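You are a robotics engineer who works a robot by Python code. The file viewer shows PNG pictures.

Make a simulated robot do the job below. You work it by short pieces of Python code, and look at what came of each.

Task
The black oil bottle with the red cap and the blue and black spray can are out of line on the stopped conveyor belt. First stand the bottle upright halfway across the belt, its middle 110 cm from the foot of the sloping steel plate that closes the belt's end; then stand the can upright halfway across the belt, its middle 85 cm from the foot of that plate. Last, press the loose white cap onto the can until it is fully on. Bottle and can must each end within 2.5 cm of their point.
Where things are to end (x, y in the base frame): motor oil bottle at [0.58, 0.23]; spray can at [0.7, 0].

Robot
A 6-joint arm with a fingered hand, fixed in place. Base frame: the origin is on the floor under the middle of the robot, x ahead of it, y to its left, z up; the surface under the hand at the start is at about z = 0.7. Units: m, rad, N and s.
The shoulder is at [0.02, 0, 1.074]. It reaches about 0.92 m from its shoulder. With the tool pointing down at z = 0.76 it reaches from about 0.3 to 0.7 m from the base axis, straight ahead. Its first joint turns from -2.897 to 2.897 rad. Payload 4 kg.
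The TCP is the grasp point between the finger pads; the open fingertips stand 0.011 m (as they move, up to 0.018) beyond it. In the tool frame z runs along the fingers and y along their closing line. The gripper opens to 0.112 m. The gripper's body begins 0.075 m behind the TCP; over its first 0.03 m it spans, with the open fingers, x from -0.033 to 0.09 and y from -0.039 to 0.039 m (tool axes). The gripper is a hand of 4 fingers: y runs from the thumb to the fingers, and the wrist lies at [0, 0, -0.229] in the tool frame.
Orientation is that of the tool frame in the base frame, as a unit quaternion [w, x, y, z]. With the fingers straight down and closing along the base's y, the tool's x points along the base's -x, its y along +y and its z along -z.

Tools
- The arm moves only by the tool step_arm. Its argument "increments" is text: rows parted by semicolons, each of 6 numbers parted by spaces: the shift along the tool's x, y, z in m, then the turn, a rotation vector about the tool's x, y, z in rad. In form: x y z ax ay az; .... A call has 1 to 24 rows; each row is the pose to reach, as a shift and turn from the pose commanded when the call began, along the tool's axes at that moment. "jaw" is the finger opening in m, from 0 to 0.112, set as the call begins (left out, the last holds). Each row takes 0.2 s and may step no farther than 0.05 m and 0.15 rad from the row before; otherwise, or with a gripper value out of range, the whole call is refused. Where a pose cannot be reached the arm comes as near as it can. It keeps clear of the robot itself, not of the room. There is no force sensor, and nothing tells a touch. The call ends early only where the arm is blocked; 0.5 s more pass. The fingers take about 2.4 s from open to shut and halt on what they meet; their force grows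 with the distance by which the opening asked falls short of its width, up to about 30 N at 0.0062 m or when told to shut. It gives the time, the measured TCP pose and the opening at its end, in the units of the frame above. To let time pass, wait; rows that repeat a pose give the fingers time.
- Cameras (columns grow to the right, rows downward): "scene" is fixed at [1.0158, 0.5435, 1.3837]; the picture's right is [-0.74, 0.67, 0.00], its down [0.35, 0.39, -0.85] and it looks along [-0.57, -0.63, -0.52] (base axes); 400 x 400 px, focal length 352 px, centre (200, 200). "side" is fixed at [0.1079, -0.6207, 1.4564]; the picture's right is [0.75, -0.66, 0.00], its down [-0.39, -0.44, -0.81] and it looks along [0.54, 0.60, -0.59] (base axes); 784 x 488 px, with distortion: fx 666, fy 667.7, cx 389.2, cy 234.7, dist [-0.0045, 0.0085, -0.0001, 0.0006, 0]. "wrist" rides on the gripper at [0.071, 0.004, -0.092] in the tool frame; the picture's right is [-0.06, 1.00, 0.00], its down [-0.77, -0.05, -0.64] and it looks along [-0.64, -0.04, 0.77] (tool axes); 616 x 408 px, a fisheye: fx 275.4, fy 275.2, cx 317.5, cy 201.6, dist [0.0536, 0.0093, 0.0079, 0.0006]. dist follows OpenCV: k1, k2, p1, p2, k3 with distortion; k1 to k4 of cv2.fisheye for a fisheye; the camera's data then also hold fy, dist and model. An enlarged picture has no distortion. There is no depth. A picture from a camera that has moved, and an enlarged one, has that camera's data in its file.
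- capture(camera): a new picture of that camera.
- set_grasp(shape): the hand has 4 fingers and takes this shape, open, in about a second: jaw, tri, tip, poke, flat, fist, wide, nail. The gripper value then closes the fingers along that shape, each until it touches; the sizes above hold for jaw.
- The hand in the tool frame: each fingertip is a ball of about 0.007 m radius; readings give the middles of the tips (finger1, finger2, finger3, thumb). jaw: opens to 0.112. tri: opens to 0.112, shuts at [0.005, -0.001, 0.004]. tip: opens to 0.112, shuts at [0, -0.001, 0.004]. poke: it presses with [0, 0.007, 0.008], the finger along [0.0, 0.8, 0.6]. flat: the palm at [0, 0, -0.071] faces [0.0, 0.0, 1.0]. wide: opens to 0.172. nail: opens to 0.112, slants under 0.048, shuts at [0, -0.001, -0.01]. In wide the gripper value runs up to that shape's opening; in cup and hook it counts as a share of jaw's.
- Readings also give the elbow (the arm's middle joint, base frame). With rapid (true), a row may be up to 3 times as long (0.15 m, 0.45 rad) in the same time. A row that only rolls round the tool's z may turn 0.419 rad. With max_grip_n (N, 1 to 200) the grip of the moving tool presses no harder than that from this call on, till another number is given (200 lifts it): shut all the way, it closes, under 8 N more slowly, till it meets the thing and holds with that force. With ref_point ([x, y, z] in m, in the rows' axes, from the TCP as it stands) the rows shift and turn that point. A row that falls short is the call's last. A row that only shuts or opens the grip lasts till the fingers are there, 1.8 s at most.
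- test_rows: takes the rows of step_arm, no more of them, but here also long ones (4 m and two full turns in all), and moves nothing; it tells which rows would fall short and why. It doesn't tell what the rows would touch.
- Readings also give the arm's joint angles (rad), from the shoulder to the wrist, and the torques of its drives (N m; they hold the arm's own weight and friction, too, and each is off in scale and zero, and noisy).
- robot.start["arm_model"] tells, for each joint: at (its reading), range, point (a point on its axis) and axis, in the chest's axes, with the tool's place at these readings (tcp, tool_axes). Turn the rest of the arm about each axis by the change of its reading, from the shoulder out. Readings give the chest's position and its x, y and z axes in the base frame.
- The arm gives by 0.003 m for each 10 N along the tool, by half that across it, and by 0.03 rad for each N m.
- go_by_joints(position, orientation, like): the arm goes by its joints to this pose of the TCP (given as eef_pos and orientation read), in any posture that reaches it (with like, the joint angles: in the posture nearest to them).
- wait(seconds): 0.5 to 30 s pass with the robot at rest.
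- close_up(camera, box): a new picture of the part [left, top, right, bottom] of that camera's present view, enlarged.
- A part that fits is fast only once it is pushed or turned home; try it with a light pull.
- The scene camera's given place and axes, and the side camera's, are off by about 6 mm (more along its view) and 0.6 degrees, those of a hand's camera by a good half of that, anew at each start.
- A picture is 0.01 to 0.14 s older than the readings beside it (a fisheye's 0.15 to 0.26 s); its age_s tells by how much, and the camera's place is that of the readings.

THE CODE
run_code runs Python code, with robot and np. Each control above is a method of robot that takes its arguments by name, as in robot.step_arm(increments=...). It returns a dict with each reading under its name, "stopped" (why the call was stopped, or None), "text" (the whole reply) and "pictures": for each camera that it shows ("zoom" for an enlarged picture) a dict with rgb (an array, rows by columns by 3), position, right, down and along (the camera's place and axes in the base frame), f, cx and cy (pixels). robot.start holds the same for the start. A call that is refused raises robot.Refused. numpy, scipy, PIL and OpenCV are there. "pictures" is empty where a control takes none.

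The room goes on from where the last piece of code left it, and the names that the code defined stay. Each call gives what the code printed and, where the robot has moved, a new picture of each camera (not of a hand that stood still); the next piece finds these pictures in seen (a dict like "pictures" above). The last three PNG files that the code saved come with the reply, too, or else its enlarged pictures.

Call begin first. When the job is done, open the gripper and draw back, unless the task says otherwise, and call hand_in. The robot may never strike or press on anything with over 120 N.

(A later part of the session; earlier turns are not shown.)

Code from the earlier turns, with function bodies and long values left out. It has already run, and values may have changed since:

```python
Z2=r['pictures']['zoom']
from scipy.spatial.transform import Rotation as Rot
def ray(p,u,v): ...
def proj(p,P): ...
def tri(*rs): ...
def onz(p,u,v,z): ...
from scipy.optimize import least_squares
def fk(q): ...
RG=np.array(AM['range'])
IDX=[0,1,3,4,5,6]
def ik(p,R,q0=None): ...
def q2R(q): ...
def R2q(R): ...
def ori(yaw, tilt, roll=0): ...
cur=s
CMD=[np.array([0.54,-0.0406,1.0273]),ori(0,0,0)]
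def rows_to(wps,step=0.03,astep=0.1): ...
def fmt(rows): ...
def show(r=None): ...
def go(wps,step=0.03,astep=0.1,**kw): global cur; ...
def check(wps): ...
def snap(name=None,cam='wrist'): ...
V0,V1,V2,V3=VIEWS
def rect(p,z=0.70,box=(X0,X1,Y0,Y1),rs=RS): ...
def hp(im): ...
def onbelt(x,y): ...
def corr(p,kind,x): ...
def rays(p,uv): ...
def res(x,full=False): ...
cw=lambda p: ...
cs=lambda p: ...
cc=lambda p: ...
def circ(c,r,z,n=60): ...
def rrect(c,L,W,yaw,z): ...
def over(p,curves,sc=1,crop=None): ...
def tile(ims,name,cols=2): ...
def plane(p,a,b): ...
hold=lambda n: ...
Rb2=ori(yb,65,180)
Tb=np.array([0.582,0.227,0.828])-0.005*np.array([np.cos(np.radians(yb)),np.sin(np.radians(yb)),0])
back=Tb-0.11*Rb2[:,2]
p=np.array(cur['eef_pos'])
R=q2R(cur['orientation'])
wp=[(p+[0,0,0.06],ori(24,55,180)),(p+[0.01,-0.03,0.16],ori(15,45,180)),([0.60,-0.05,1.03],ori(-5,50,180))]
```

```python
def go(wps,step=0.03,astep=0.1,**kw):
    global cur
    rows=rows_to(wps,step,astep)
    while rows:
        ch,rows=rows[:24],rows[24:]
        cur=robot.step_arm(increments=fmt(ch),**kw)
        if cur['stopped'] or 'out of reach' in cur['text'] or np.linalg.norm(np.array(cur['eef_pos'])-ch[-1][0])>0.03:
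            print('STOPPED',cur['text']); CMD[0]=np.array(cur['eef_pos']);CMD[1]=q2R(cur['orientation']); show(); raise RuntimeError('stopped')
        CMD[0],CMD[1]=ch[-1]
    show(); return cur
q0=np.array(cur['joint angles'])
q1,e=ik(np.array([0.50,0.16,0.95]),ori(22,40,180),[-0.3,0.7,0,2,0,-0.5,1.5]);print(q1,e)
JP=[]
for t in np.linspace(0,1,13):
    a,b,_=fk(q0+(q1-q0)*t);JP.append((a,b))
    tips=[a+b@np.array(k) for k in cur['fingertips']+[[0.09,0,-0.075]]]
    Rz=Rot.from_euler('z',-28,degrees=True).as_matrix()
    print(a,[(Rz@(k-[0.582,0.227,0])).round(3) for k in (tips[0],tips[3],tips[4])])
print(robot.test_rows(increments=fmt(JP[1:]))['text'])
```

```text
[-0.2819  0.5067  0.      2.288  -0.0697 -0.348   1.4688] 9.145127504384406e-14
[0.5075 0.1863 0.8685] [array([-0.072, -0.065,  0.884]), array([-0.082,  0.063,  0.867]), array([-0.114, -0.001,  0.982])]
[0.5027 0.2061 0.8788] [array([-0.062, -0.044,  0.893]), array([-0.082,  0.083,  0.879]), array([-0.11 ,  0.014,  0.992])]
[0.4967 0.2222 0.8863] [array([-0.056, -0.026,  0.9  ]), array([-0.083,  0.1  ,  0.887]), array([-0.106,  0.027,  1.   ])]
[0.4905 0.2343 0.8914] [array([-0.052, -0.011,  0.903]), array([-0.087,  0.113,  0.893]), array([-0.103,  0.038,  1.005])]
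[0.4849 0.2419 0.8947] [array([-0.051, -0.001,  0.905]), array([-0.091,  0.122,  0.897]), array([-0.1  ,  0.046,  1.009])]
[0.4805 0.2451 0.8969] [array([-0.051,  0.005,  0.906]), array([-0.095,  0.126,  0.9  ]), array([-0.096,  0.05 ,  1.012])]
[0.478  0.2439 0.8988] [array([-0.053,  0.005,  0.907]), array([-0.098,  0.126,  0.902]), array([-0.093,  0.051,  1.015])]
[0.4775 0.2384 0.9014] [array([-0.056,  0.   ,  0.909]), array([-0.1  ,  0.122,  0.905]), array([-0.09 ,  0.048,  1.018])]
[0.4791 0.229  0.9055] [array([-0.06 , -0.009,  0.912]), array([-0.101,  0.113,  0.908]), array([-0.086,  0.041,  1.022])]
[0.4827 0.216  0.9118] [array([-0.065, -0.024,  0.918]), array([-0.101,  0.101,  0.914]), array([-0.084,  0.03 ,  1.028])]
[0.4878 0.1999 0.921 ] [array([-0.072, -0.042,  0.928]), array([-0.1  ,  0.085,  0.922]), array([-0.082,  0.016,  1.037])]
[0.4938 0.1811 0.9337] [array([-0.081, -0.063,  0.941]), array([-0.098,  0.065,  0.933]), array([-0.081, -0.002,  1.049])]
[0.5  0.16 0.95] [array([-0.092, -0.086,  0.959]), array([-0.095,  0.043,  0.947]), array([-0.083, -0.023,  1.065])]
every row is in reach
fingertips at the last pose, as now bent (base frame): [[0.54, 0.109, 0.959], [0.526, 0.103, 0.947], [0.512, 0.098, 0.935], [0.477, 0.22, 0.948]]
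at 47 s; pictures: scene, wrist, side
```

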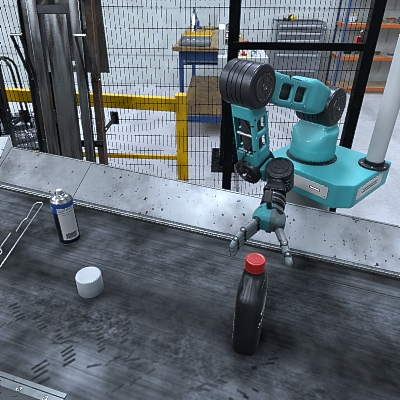

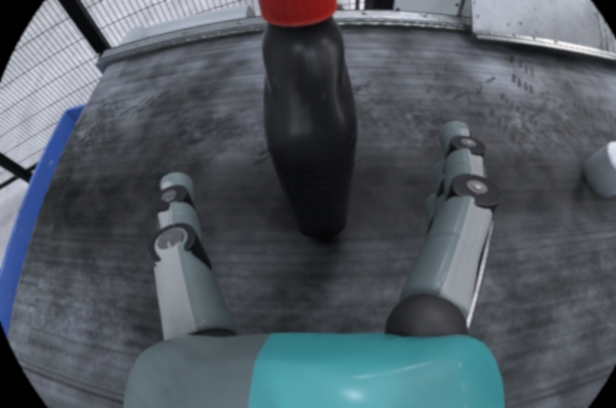

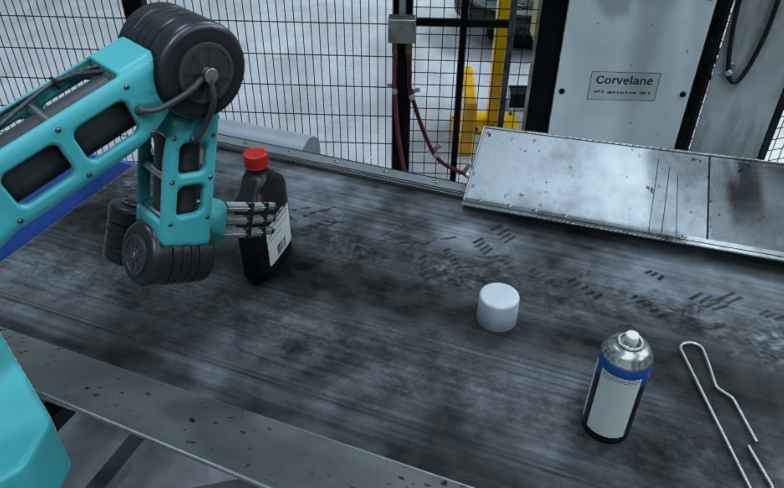

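```python
def detJ(q):
    p,R,_=fk(q);J=[]
    for i in IDX:
        d=np.array(q,float);d[i]+=1e-5;a,b,_=fk(d);J.append(np.r_[a-p,Rot.from_matrix(b@R.T).as_rotvec()]/1e-5)
    return np.linalg.det(np.array(J))
print(detJ(q0),detJ(q1),detJ([-0.234,1.105,0,2.061,-0.517,-1.089,0.997]))
pa,Ra,_=fk(q0);pe,Re,_=fk(q1);rv=Rot.from_matrix(Ra.T@Re).as_rotvec()
JP=[];q=q0.copy();I2=[0,1,3,5,6]
for t in np.linspace(0,1,17)[1:]:
    q[4]=q0[4]+(q1[4]-q0[4])*t
    pt=pa+(pe-pa)*t;Rt=Ra@Rot.from_rotvec(rv*t).as_matrix()
    def f(x):
        k=q.copy();k[I2]=x;a,b,_=fk(k);return np.r_[a-pt,0.03*Rot.from_matrix(b.T@Rt).as_rotvec()]
    q[I2]=least_squares(f,q[I2],bounds=(RG[I2,0],RG[I2,1])).x
    a,b,_=fk(q);JP.append((a,b))
    tips=[a+b@np.array(k) for k in cur['fingertips']+[[0.09,0,-0.075]]]
    print(q.round(2),round(detJ(q),4),[(Rz@(k-[0.582,0.227,0])).round(3) for k in (tips[0],tips[3],tips[4])])
print(robot.test_rows(increments=fmt(JP))['text'])
```

```text
-0.0033359264131736215 -0.029905200335294386 -0.01310959917713056
[-0.05  1.12  0.    2.42 -1.35 -1.17  0.04] -0.0033 [array([-0.074, -0.066,  0.889]), array([-0.083,  0.062,  0.872]), array([-0.115, -0.002,  0.987])]
[-0.05  1.08  0.    2.42 -1.27 -1.17  0.13] -0.0034 [array([-0.075, -0.067,  0.894]), array([-0.084,  0.061,  0.877]), array([-0.115, -0.003,  0.992])]
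[-0.05  1.05  0.    2.43 -1.18 -1.16  0.23] -0.0039 [array([-0.076, -0.069,  0.899]), array([-0.085,  0.06 ,  0.883]), array([-0.116, -0.005,  0.998])]
[-0.05  1.01  0.    2.43 -1.1  -1.14  0.32] -0.0045 [array([-0.077, -0.07 ,  0.904]), array([-0.086,  0.058,  0.888]), array([-0.116, -0.007,  1.003])]
[-0.05  0.97  0.    2.43 -1.01 -1.11  0.42] -0.0055 [array([-0.078, -0.071,  0.908]), array([-0.088,  0.057,  0.893]), array([-0.116, -0.009,  1.008])]
[-0.05  0.92  0.    2.43 -0.93 -1.07  0.52] -0.0068 [array([-0.078, -0.072,  0.912]), array([-0.089,  0.056,  0.899]), array([-0.116, -0.012,  1.014])]
[-0.06  0.88  0.    2.43 -0.84 -1.02  0.62] -0.0085 [array([-0.079, -0.074,  0.916]), array([-0.091,  0.055,  0.905]), array([-0.115, -0.014,  1.019])]
[-0.06  0.83  0.    2.42 -0.75 -0.96  0.72] -0.0105 [array([-0.079, -0.075,  0.92 ]), array([-0.093,  0.053,  0.911]), array([-0.113, -0.017,  1.025])]
[-0.07  0.78  0.    2.41 -0.67 -0.89  0.82] -0.0128 [array([-0.079, -0.076,  0.924]), array([-0.094,  0.052,  0.916]), array([-0.111, -0.02 ,  1.03 ])]
[-0.08  0.73  0.    2.4  -0.58 -0.82  0.93] -0.0154 [array([-0.08 , -0.077,  0.928]), array([-0.096,  0.051,  0.922]), array([-0.107, -0.022,  1.036])]
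[-0.1   0.69  0.    2.38 -0.5  -0.73  1.03] -0.0182 [array([-0.081, -0.079,  0.932]), array([-0.097,  0.05 ,  0.927]), array([-0.103, -0.024,  1.041])]
[-0.13  0.64  0.    2.37 -0.41 -0.65  1.13] -0.021 [array([-0.082, -0.08 ,  0.937]), array([-0.097,  0.048,  0.932]), array([-0.099, -0.025,  1.046])]
[-0.16  0.6   0.    2.35 -0.33 -0.56  1.22] -0.0237 [array([-0.084, -0.082,  0.941]), array([-0.097,  0.047,  0.937]), array([-0.094, -0.025,  1.051])]
[-0.2   0.56  0.    2.33 -0.24 -0.49  1.31] -0.0261 [array([-0.086, -0.083,  0.947]), array([-0.097,  0.046,  0.941]), array([-0.09 , -0.025,  1.056])]
[-0.24  0.53  0.    2.31 -0.16 -0.41  1.39] -0.0281 [array([-0.089, -0.084,  0.953]), array([-0.096,  0.045,  0.944]), array([-0.086, -0.024,  1.061])]
[-0.28  0.51  0.    2.29 -0.07 -0.35  1.47] -0.0299 [array([-0.092, -0.086,  0.959]), array([-0.095,  0.043,  0.947]), array([-0.083, -0.023,  1.065])]
every row is in reach
fingertips at the last pose, as now bent (base frame): [[0.54, 0.109, 0.959], [0.526, 0.103, 0.947], [0.512, 0.098, 0.935], [0.477, 0.22, 0.948]]
at 47 s; pictures: scene, wrist, side
```

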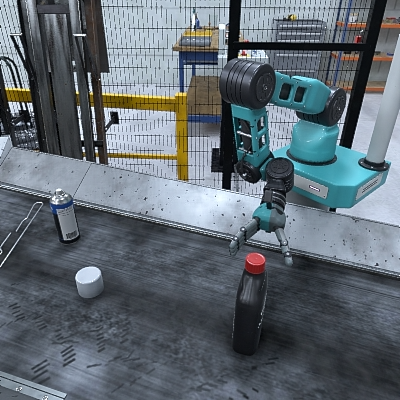

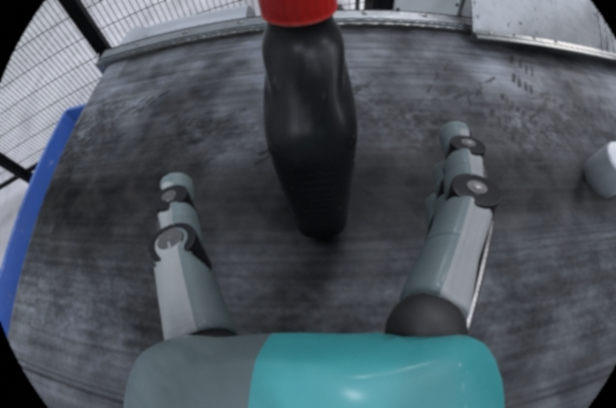

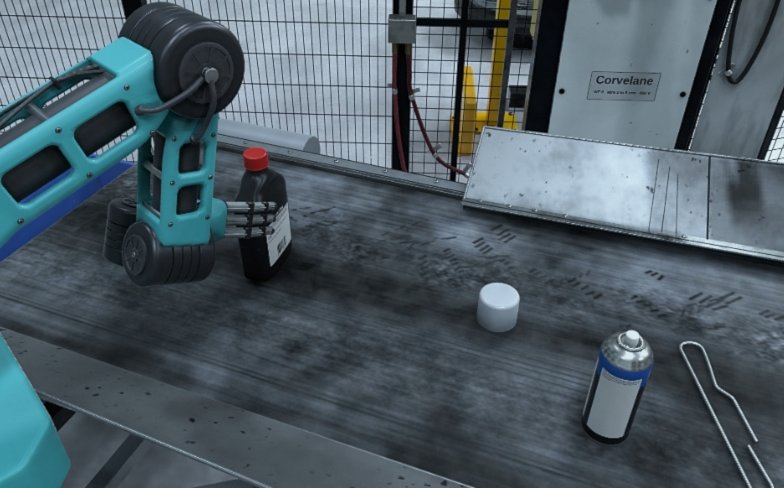

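```python
go(JP,step=0.04,astep=0.14)
```

```text
t 50.8 pos [0.4992 0.1608 0.9512] err [-0.0008  0.0008  0.0012] rot err [0.0059 0.0003 0.0058] w 0.112 stopped None
 q [-0.274, 0.504, 0.0, 2.29, -0.084, -0.347, 1.456] tq [-0.92, -15.45, -0.5, -3.62, 0.23, -0.56, 0.16]
at 51 s; pictures: scene, wrist, side
```

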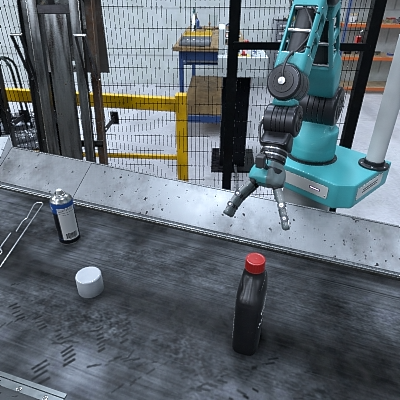

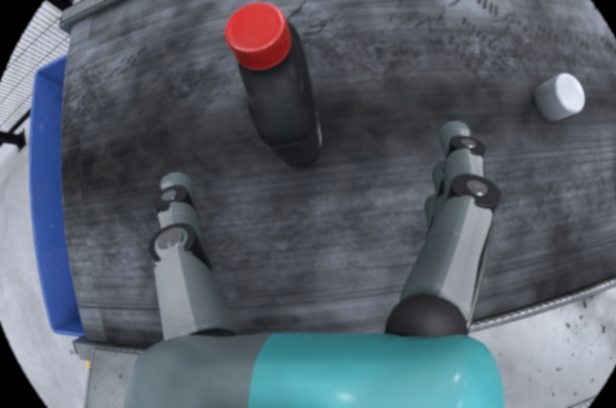

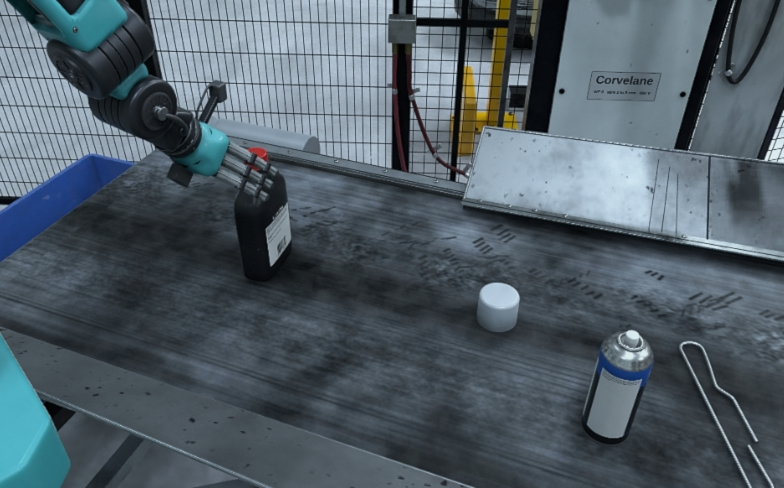

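```python
canc=[0.7265,-0.384];yc=-28
Rc=ori(yc,65,180);Pc=np.array([*canc,0.79])-0.002*np.array([np.cos(np.radians(yc)),np.sin(np.radians(yc)),0])
pre=Pc-0.11*Rc[:,2]
wp=[([0.54,0.02,0.98],ori(2,45,180)),([0.60,-0.28,0.94],ori(-25,58,180)),(pre,Rc)]
check(wp)
t=robot.test_rows(increments=fmt([(np.array(a),b) for a,b in wp]))['text'];print(t)
assert 'every row' in t
go(wp)
robot.wait(seconds=0.5);V7=snap()
def canm(c,r=0.0325): return [circ(c,r,0.7),circ(c,r,0.845),circ(c,0.008,0.877),circ(c,0.016,0.863)]
tile([over(cw(V7),canm(canc),3,[200,0,440,240]),over(cs(ZSb),canm(canc)),over(cw(V3),canm(canc),6,[290,60,400,160]),over(cc(Z2),canm(canc),4,[50,55,180,220])],'ov.png')
```

```text
[0.5133 0.1133 0.96  ] [-0.2   0.48  0.    2.3  -0.05 -0.37  1.5 ] 0.0
[0.5267 0.0667 0.97  ] [-0.12  0.47  0.    2.3  -0.02 -0.38  1.54] 0.0
[0.54 0.02 0.98] [-0.04  0.46  0.    2.28  0.   -0.39  1.58] 0.0
[ 0.55   -0.03    0.9733] [ 0.06  0.5   0.    2.27 -0.01 -0.46  1.55] 0.0
[ 0.56   -0.08    0.9667] [ 0.16  0.55  0.    2.25 -0.02 -0.51  1.53] 0.0
[ 0.57 -0.13  0.96] [ 0.25  0.6   0.    2.2  -0.03 -0.56  1.51] 0.0
[ 0.58   -0.18    0.9533] [ 0.33  0.65  0.    2.14 -0.04 -0.59  1.51] 0.0
[ 0.59   -0.23    0.9467] [ 0.4   0.71  0.    2.06 -0.04 -0.61  1.52] 0.0
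[ 0.6  -0.28  0.94] [ 0.46  0.78  0.    1.97 -0.03 -0.62  1.54] 0.0
[ 0.6122 -0.2988  0.9055] [ 0.48  0.89  0.    1.9  -0.03 -0.7   1.54] 0.0
[ 0.6245 -0.3175  0.871 ] [ 0.49  1.01  0.    1.81 -0.03 -0.77  1.54] 0.0
[ 0.6367 -0.3363  0.8365] [ 0.51  1.12  0.    1.71 -0.03 -0.82  1.54] 0.0
every row is in reach
fingertips at the last pose, as now bent (base frame): [[0.621, -0.397, 0.851], [0.613, -0.392, 0.835], [0.606, -0.389, 0.817], [0.671, -0.28, 0.835]]
t 55.4 pos [ 0.6377 -0.3355  0.8349] err [ 0.001   0.0008 -0.0016] rot err [ 0.0004 -0.0005  0.0032] w 0.112 stopped None
 q [0.506, 1.129, 0.0, 1.696, -0.028, -0.819, 1.543] tq [-1.18, -23.36, -0.21, -3.74, 0.08, -0.83, 0.08]
at 56 s; pictures: scene, wrist, side, ov.png
```

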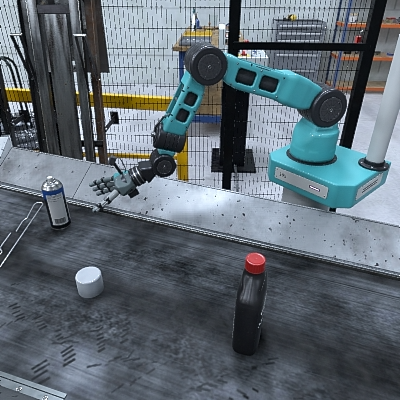

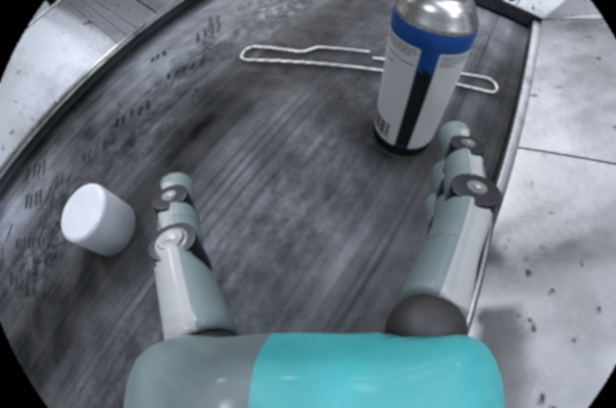

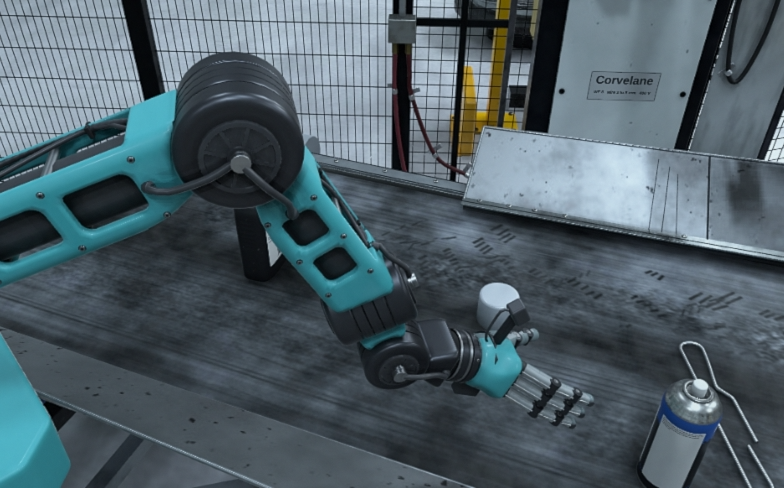

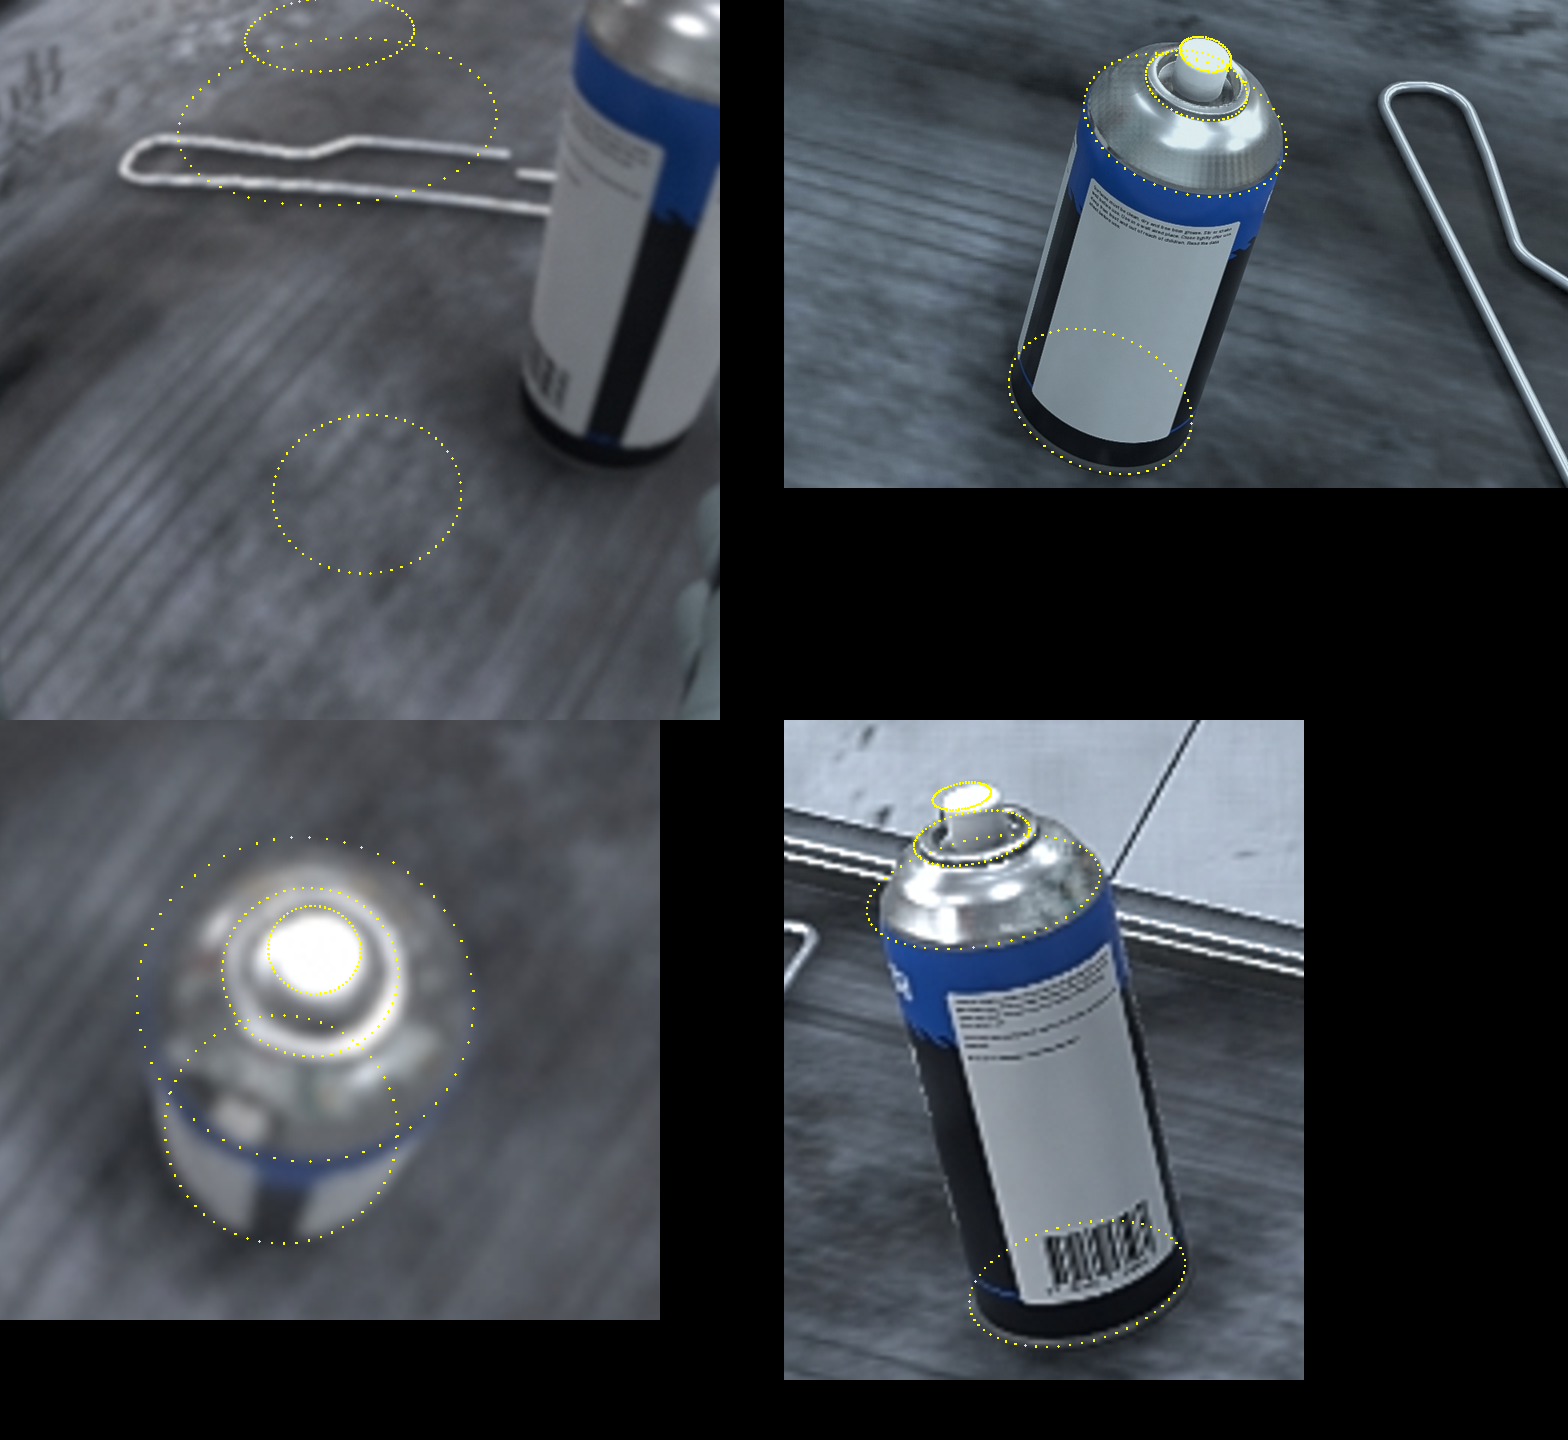

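```python
Sa=snap(cam='side')
cur=robot.wait(seconds=2)
V8=snap();Sb=snap(cam='side')
print('diff',np.abs(Sa['rgb'][370:488,630:740].astype(int)-Sb['rgb'][370:488,630:740]).mean())
ZA=robot.close_up(camera='side',box=[620,365,750,488])['pictures']['zoom']
ZB=robot.close_up(camera='scene',box=[15,165,90,240])['pictures']['zoom']
print(tri(ray(cs(Sb),700,383),ray(cc(seen['scene']),51,179)))
```

```text
diff 0.8035952747817154
(array([ 0.7134, -0.4746,  0.873 ]), [0.0042, 0.0042])
at 58 s; pictures: scene, wrist, side, 077_zoom.png, 078_zoom.png
```

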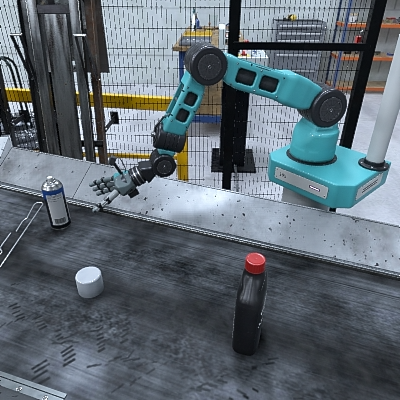

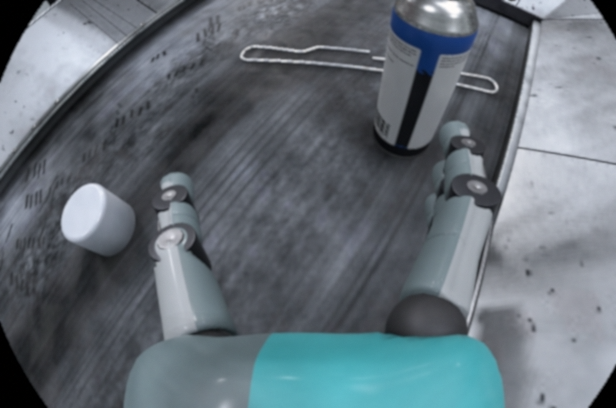

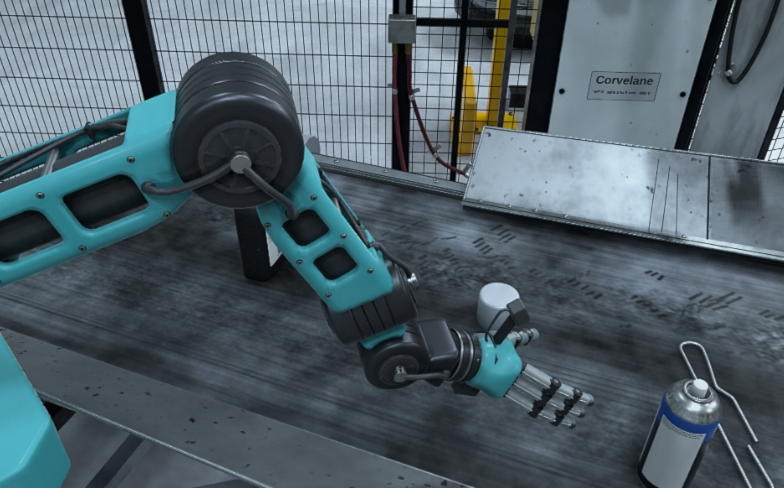

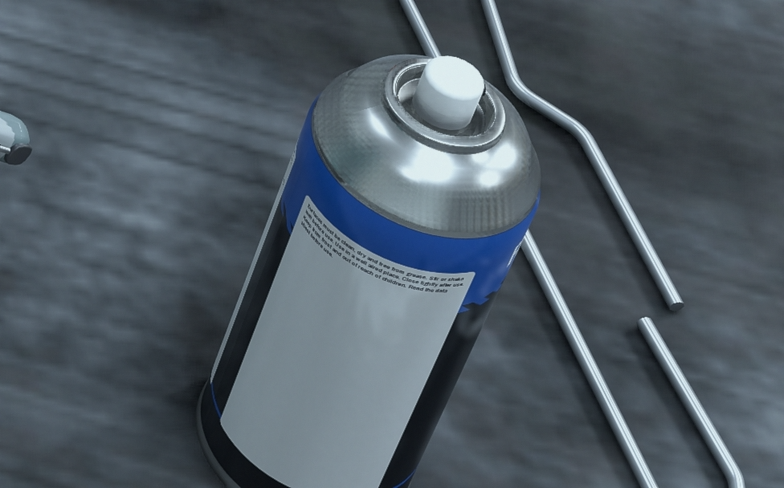

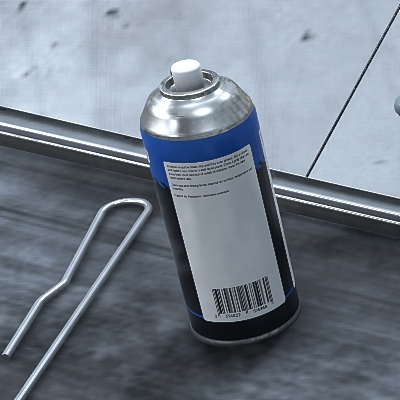

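```python
P,e=tri(ray(cs(ZA),453,76),ray(cc(ZB),186,66));print(P,e)
canc=P[:2]
def canm(c,r=0.032): return [circ(c,r,0.7),circ(c,r,0.845),circ(c,0.008,0.877),circ(c,0.016,0.863)]
tile([over(cw(V8),canm(canc),3,[320,0,560,170]),over(cs(ZA),canm(canc)),over(cc(ZB),canm(canc),2)],'ov.png')
yc=np.degrees(np.arctan2(canc[1],canc[0]));print(yc)
for tl in (60,65,70):
    print(ik(np.array([*canc,0.79]),ori(yc,tl,180)))
```

```text
[ 0.7125 -0.4774  0.8759] [0.0015, 0.0015]
-33.825541939953
(array([ 0.6105,  1.4767,  0.    ,  0.8086, -0.0178, -0.1908,  1.5574]), np.float64(5.752509009224502e-11))
(array([ 0.6111,  1.4889,  0.    ,  0.8484, -0.0198, -0.3302,  1.5557]), np.float64(6.955922789492194e-12))
(array([ 0.6116,  1.5119,  0.    ,  0.865 , -0.0223, -0.457 ,  1.5538]), np.float64(5.590872695839293e-12))
at 58 s; pictures: ov.png
```

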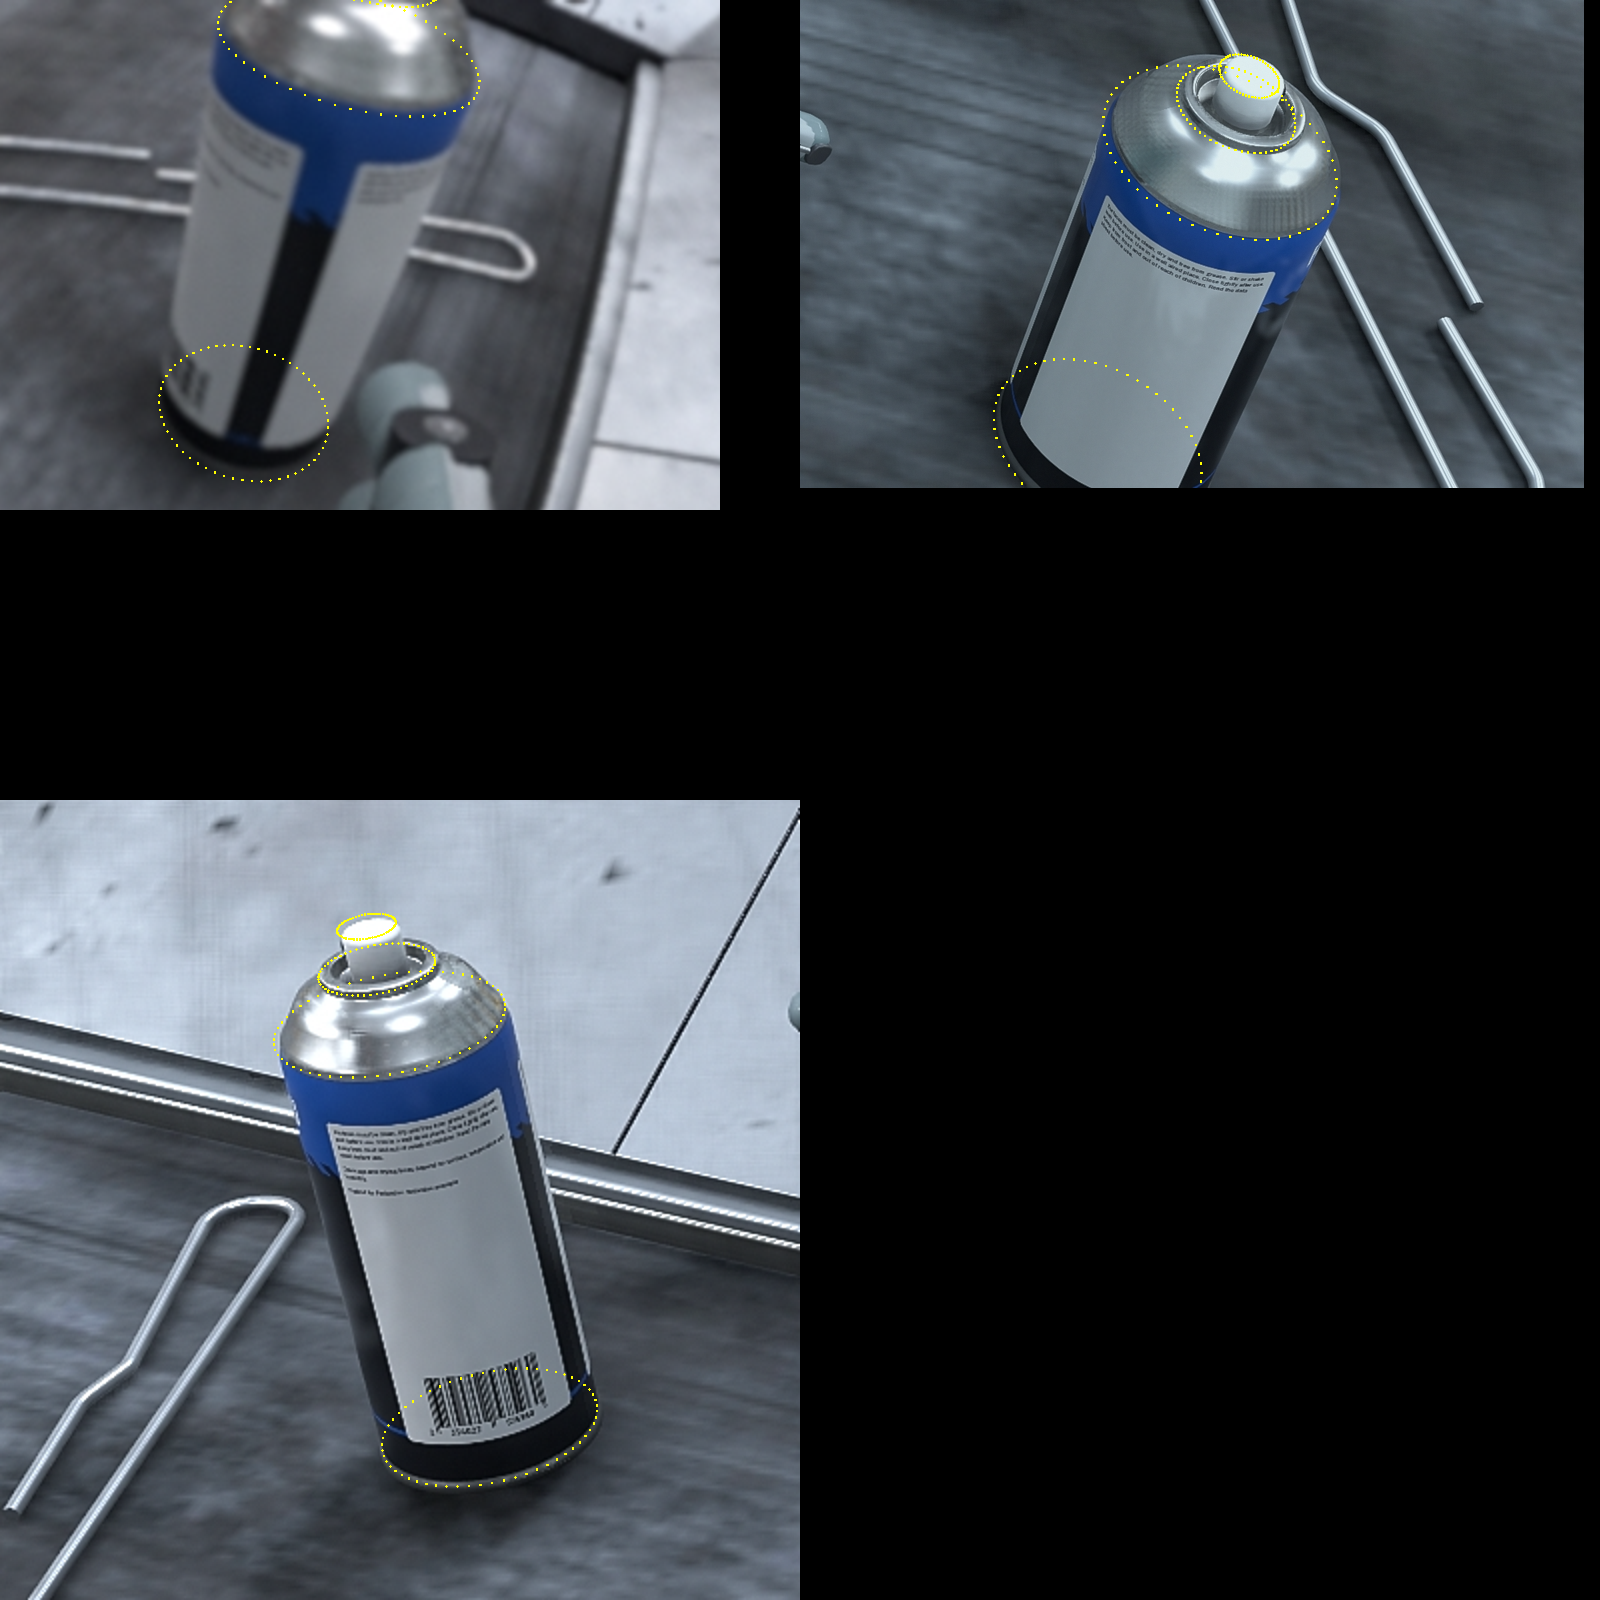

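```python
canc=np.array([0.713,-0.478]);yc=-34
Rc=ori(yc,63,180);Pc=np.array([*canc,0.795])-0.002*np.array([np.cos(np.radians(yc)),np.sin(np.radians(yc)),0])
wp=[(Pc-0.12*Rc[:,2],Rc),(Pc-0.08*Rc[:,2],Rc)]
t=robot.test_rows(increments=fmt(wp))['text'];assert 'every row' in t
go(wp,step=0.02)
robot.wait(seconds=0.5);V9=snap()
tile([over(cw(V9),canm(canc),3,[200,0,440,240])],'ov.png',1)
```

```text
t 59.9 pos [ 0.6537 -0.4359  0.8329] err [0.0015 0.0011 0.0016] rot err [0.0047 0.0015 0.0081] w 0.112 stopped None
 q [0.613, 1.213, 0.0, 1.377, -0.028, -0.546, 1.546] tq [-0.79, -24.89, -0.34, -4.77, 0.32, -0.73, 0.21]
at 60 s; pictures: scene, wrist, side, ov.png
```

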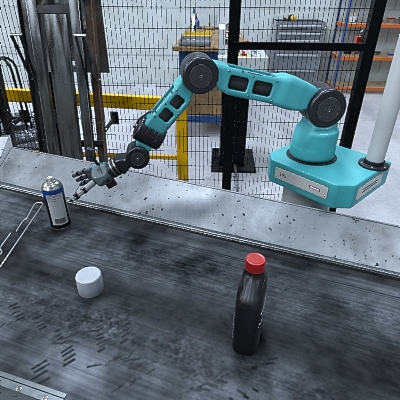

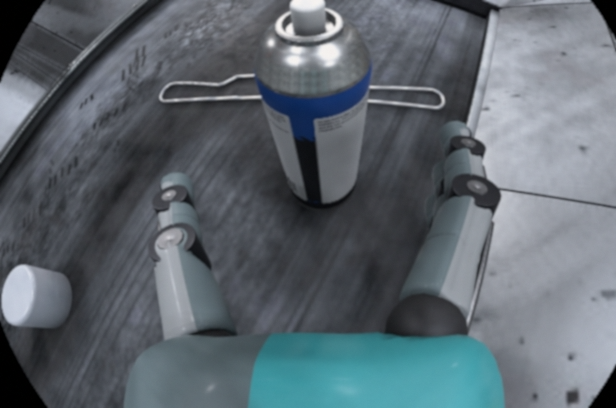

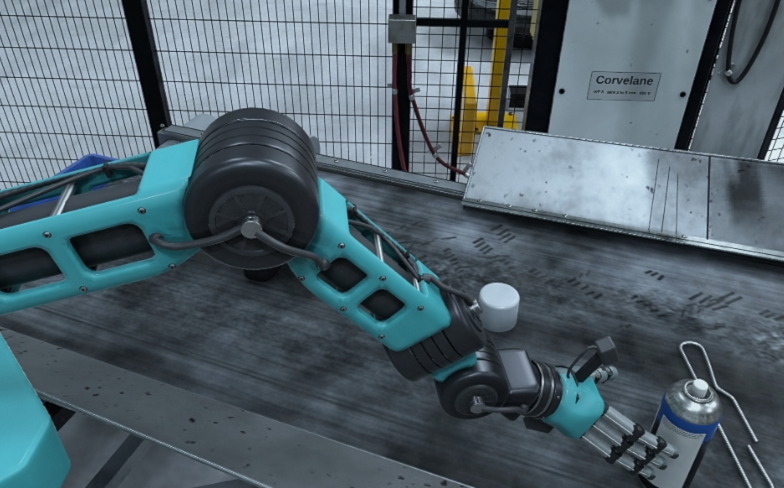

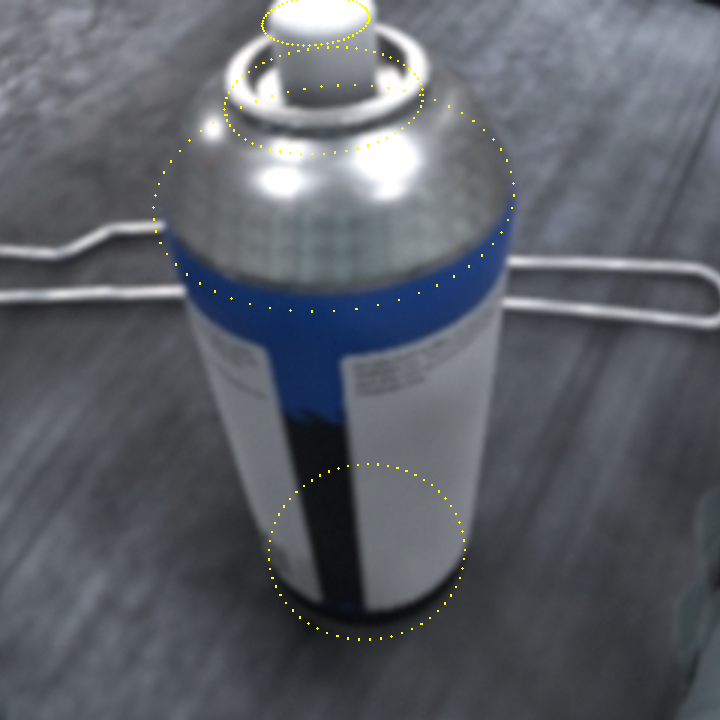

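```python
Pc=np.array([*canc,0.795])+0.000*Rc[:,2]
go([(Pc,Rc)],step=0.012)
snap('pre')
go(hold(5),jaw=0.076)
go(hold(8),jaw=0.0,max_grip_n=22)
print(cur['fingertips'])
```

```text
t 62.2 pos [ 0.7171 -0.4766  0.794 ] err [ 0.0041  0.0014 -0.001 ] rot err [0.0047 0.0015 0.0081] w 0.112 stopped None
 q [0.606, 1.482, 0.0, 0.815, -0.019, -0.251, 1.56] tq [-0.73, -26.73, -0.21, -5.95, 0.05, -0.77, 0.13]
t 64.3 pos [ 0.717  -0.4765  0.794 ] err [ 0.004   0.0015 -0.001 ] rot err [0.0047 0.0015 0.0081] w 0.0752 stopped None
 q [0.606, 1.482, 0.0, 0.817, -0.019, -0.253, 1.56] tq [-0.72, -27.38, -0.11, -6.21, 0.21, -0.71, 0.2]
t 67.9 pos [ 0.7172 -0.4765  0.7939] err [ 0.0042  0.0015 -0.0011] rot err [0.0047 0.0015 0.0081] w 0.0576 stopped None
 q [0.606, 1.482, 0.0, 0.815, -0.019, -0.251, 1.56] tq [-0.14, -27.04, -0.28, -6.12, 0.42, -0.76, 0.17]
[[0.0191, 0.0365, 0.0041], [-0.0005, 0.04, 0.0047], [-0.0189, 0.0405, 0.0034], [0.0, -0.0336, 0.0026]]
at 68 s; pictures: scene, wrist, side, pre.png
```

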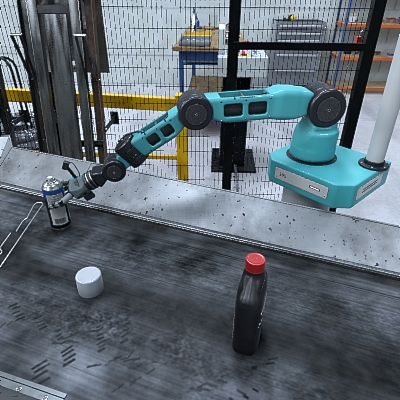

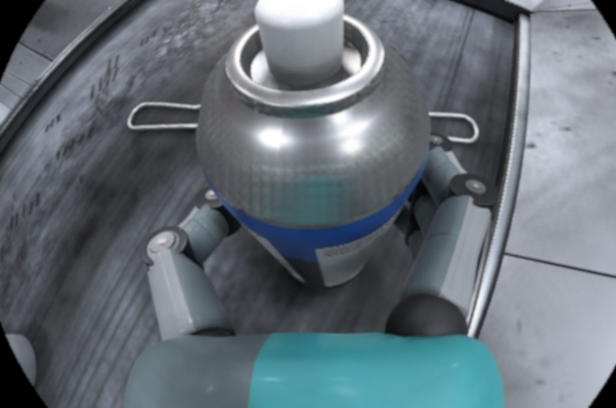

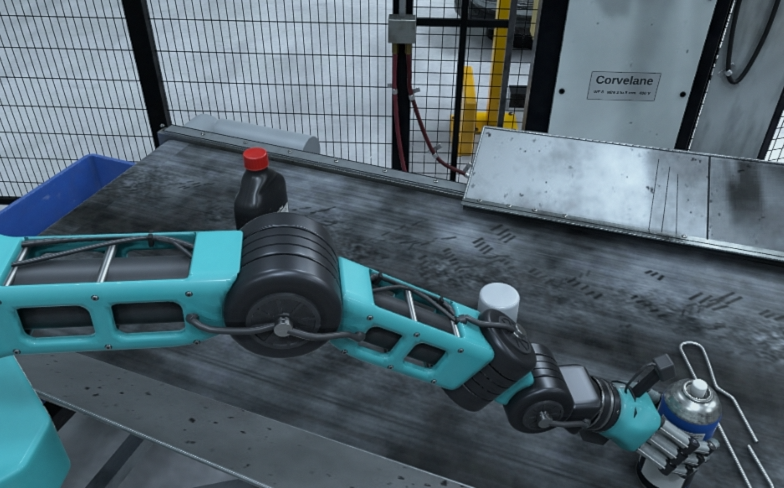

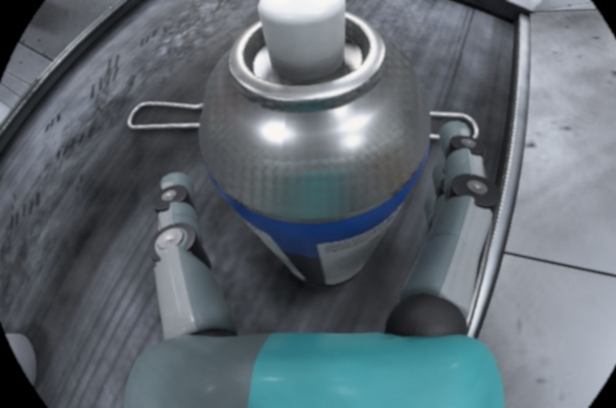

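```python
go([(Pc+[0,0,0.03],Rc)],step=0.008)
print(cur['fingertips'])
def sync():
    ft=np.array(cur['fingertips']).mean(0);A=[];B=[]
    for d in [(0,0,0),(0,0,-0.3),(0,0.3,-0.2),(0,-0.3,-0.2),(0.25,0,-0.2),(-0.25,0,-0.2),(0.2,0.2,-0.1),(-0.2,-0.2,-0.1)]:
        r=robot.test_rows(increments='%f %f %f 0 0 0'%d)
        t=r.get('fingertips at the last pose, as now bent (base frame)')
        if t is None: continue
        A.append(np.array(d)+ft);B.append(np.array(t).mean(0))
    A=np.array(A);B=np.array(B);R=Rot.align_vectors(B-B.mean(0),A-A.mean(0))[0].as_matrix();p=B.mean(0)-R@A.mean(0)
    print(len(A),'res',np.abs(A@R.T+p-B).max(),'dp',p-CMD[0],'dR',Rot.from_matrix(R@CMD[1].T).as_rotvec())
    return p,R
p,R=sync()
```

```text
t 69.1 pos [ 0.7159 -0.4763  0.8252] err [0.0029 0.0017 0.0002] rot err [0.0063 0.001  0.0091] w 0.0568 stopped None
 q [0.607, 1.405, 0.0, 0.89, -0.021, -0.25, 1.56] tq [-0.9, -29.78, -0.13, -8.14, 0.3, -1.45, 0.16]
[[0.0185, 0.0359, 0.0048], [-0.0005, 0.04, 0.0047], [-0.0189, 0.0405, 0.0034], [0.0, -0.0336, 0.0026]]
8 res 0.00020643320531033016 dp [ 0.0031  0.0014 -0.0002] dR [0.0012 0.0003 0.0055]
at 69 s; pictures: scene, wrist, side
```

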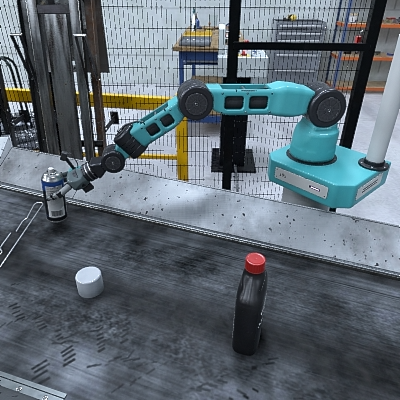

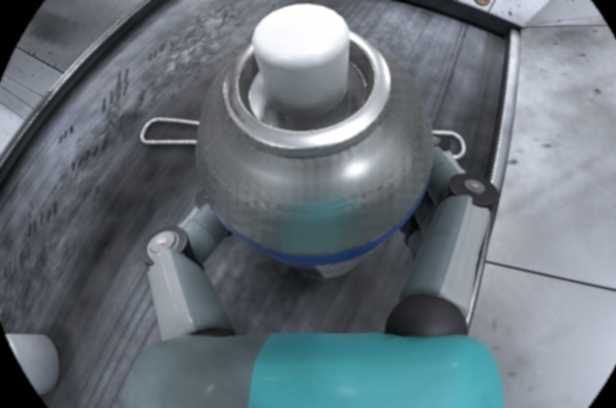

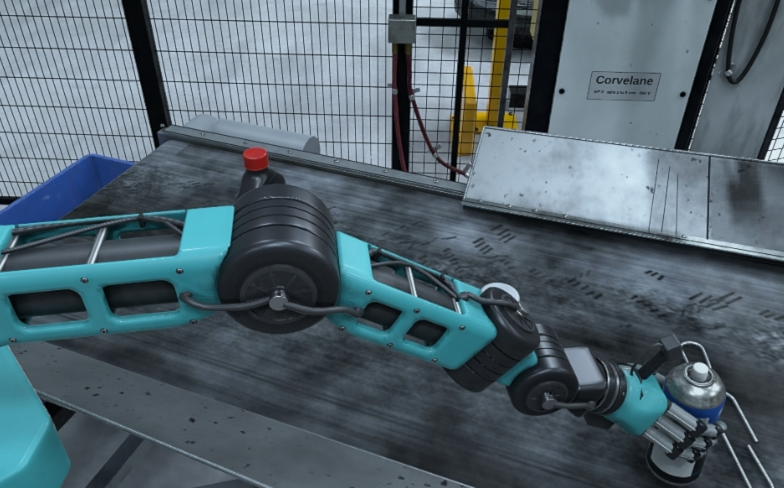

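```python
CMD[0],CMD[1]=p,R
Va=snap()
cur=robot.wait(seconds=1.5);Vb=snap()
print(np.abs(Va['rgb'][0:280,190:440].astype(int)-Vb['rgb'][0:280,190:440]).mean(),cur['width'],cur['fingertips'])
ZA=robot.close_up(camera='side',box=[620,335,750,488])['pictures']['zoom']
ZB=robot.close_up(camera='scene',box=[20,150,100,230])['pictures']['zoom']
```

```text
8.136861904761904 0.0568 [[0.0185, 0.0359, 0.0048], [-0.0005, 0.04, 0.0047], [-0.0189, 0.0405, 0.0034], [0.0, -0.0336, 0.0026]]
at 71 s; pictures: scene, wrist, side, 103_zoom.png, 104_zoom.png
```

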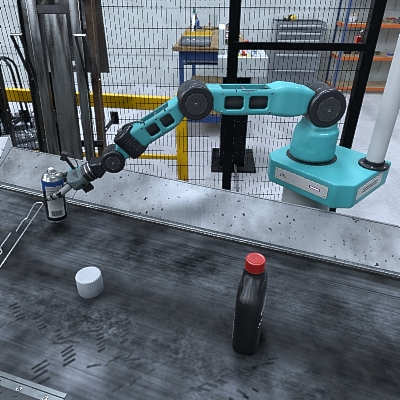

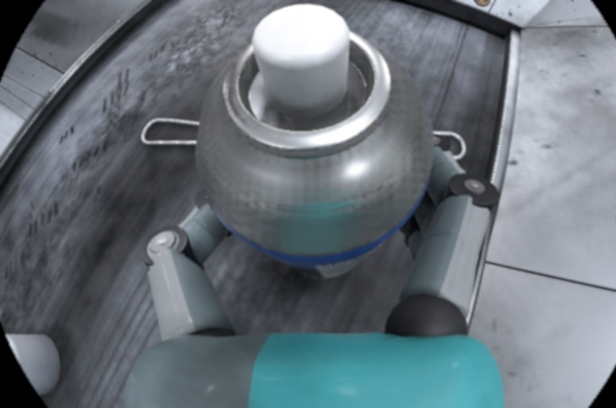

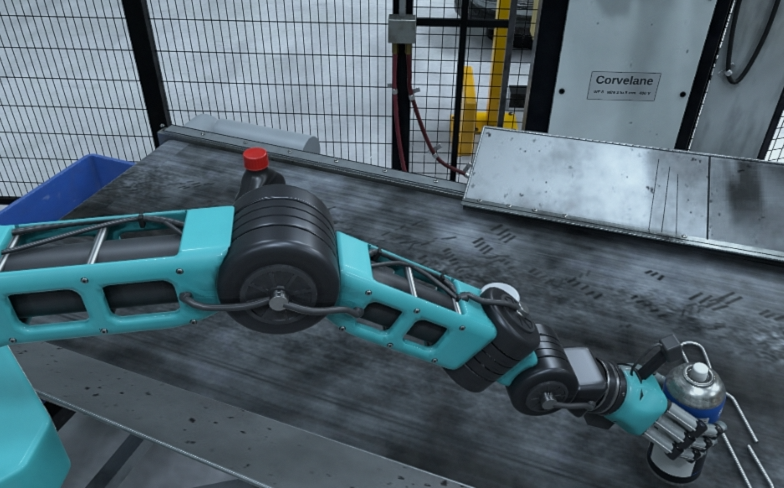

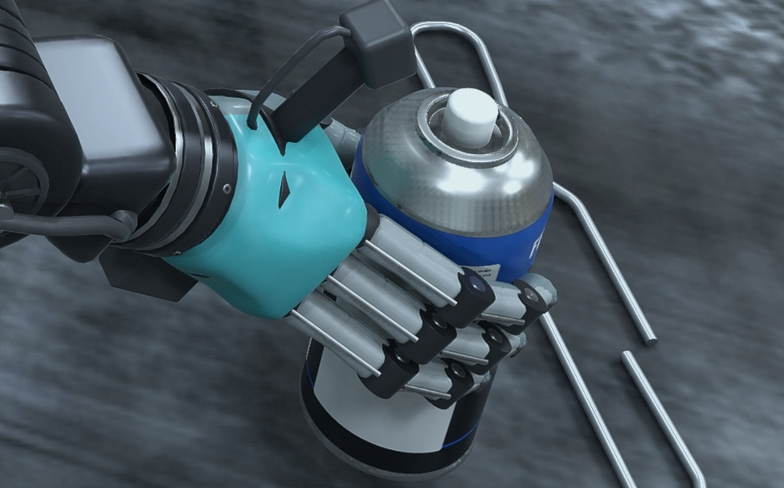

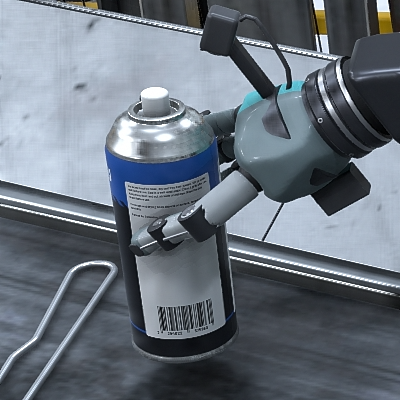

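```python
def circ3(c,ax,r,n=120):
    ax=ax/np.linalg.norm(ax);u=np.cross(ax,[1,0,0]);u/=np.linalg.norm(u);v=np.cross(ax,u);a=np.linspace(0,2*np.pi,n)
    return c+r*(np.outer(np.cos(a),u)+np.outer(np.sin(a),v))
def cdist(p,C,pts):
    uv=proj(p,C);return [np.min(np.linalg.norm(uv-np.array(k),axis=1)) for k in pts]
def fitcan(obs,x0):
    def f(x):
        ax=np.array([x[3],x[4],1]);ax/=np.linalg.norm(ax);o=[]
        for p,top,bot in obs:
            o+=list(proj(p,x[:3]+ax*0.1765)[0]-top);o+=cdist(p,circ3(x[:3],ax,0.0315,1500),bot)
        return o
    r=least_squares(f,x0,diff_step=None,x_scale=0.01,jac=lambda x:np.array([(np.array(f(x+d))-np.array(f(x-d)))/4e-4 for d in np.eye(5)*2e-4]).T)
    ax=np.array([r.x[3],r.x[4],1]);ax/=np.linalg.norm(ax);print(r.x,np.round(r.fun,1));return r.x[:3],ax
b,ax=fitcan([(cs(ZA),(472,106),[(301,405),(310,440),(345,468),(390,479),(435,474),(462,455)]),(cc(ZB),(154,92),[(133,340),(150,355),(185,361),(220,352),(238,333)])],[0.715,-0.48,0.73,0,0])
def can3(b,ax): return [circ3(b,ax,0.0315,60),circ3(b+ax*0.146,ax,0.0315,60),circ3(b+ax*0.1765,ax,0.008,30),circ3(b+ax*0.165,ax,0.016,40)]
tile([over(cs(ZA),can3(b,ax)),over(cc(ZB),can3(b,ax)),over(cw(Vb),can3(b,ax))],'ov.png')
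print(np.degrees(np.arccos(ax[2])))
```

```text
[ 0.7172 -0.4817  0.7286 -0.0683  0.0468] [-2.1  1.8  4.   3.7  2.4  2.   1.9  1.6 -3.   0.7  1.8  0.8  1.4  2.4
  2. ]
4.734729114021691
at 71 s; pictures: ov.png
```

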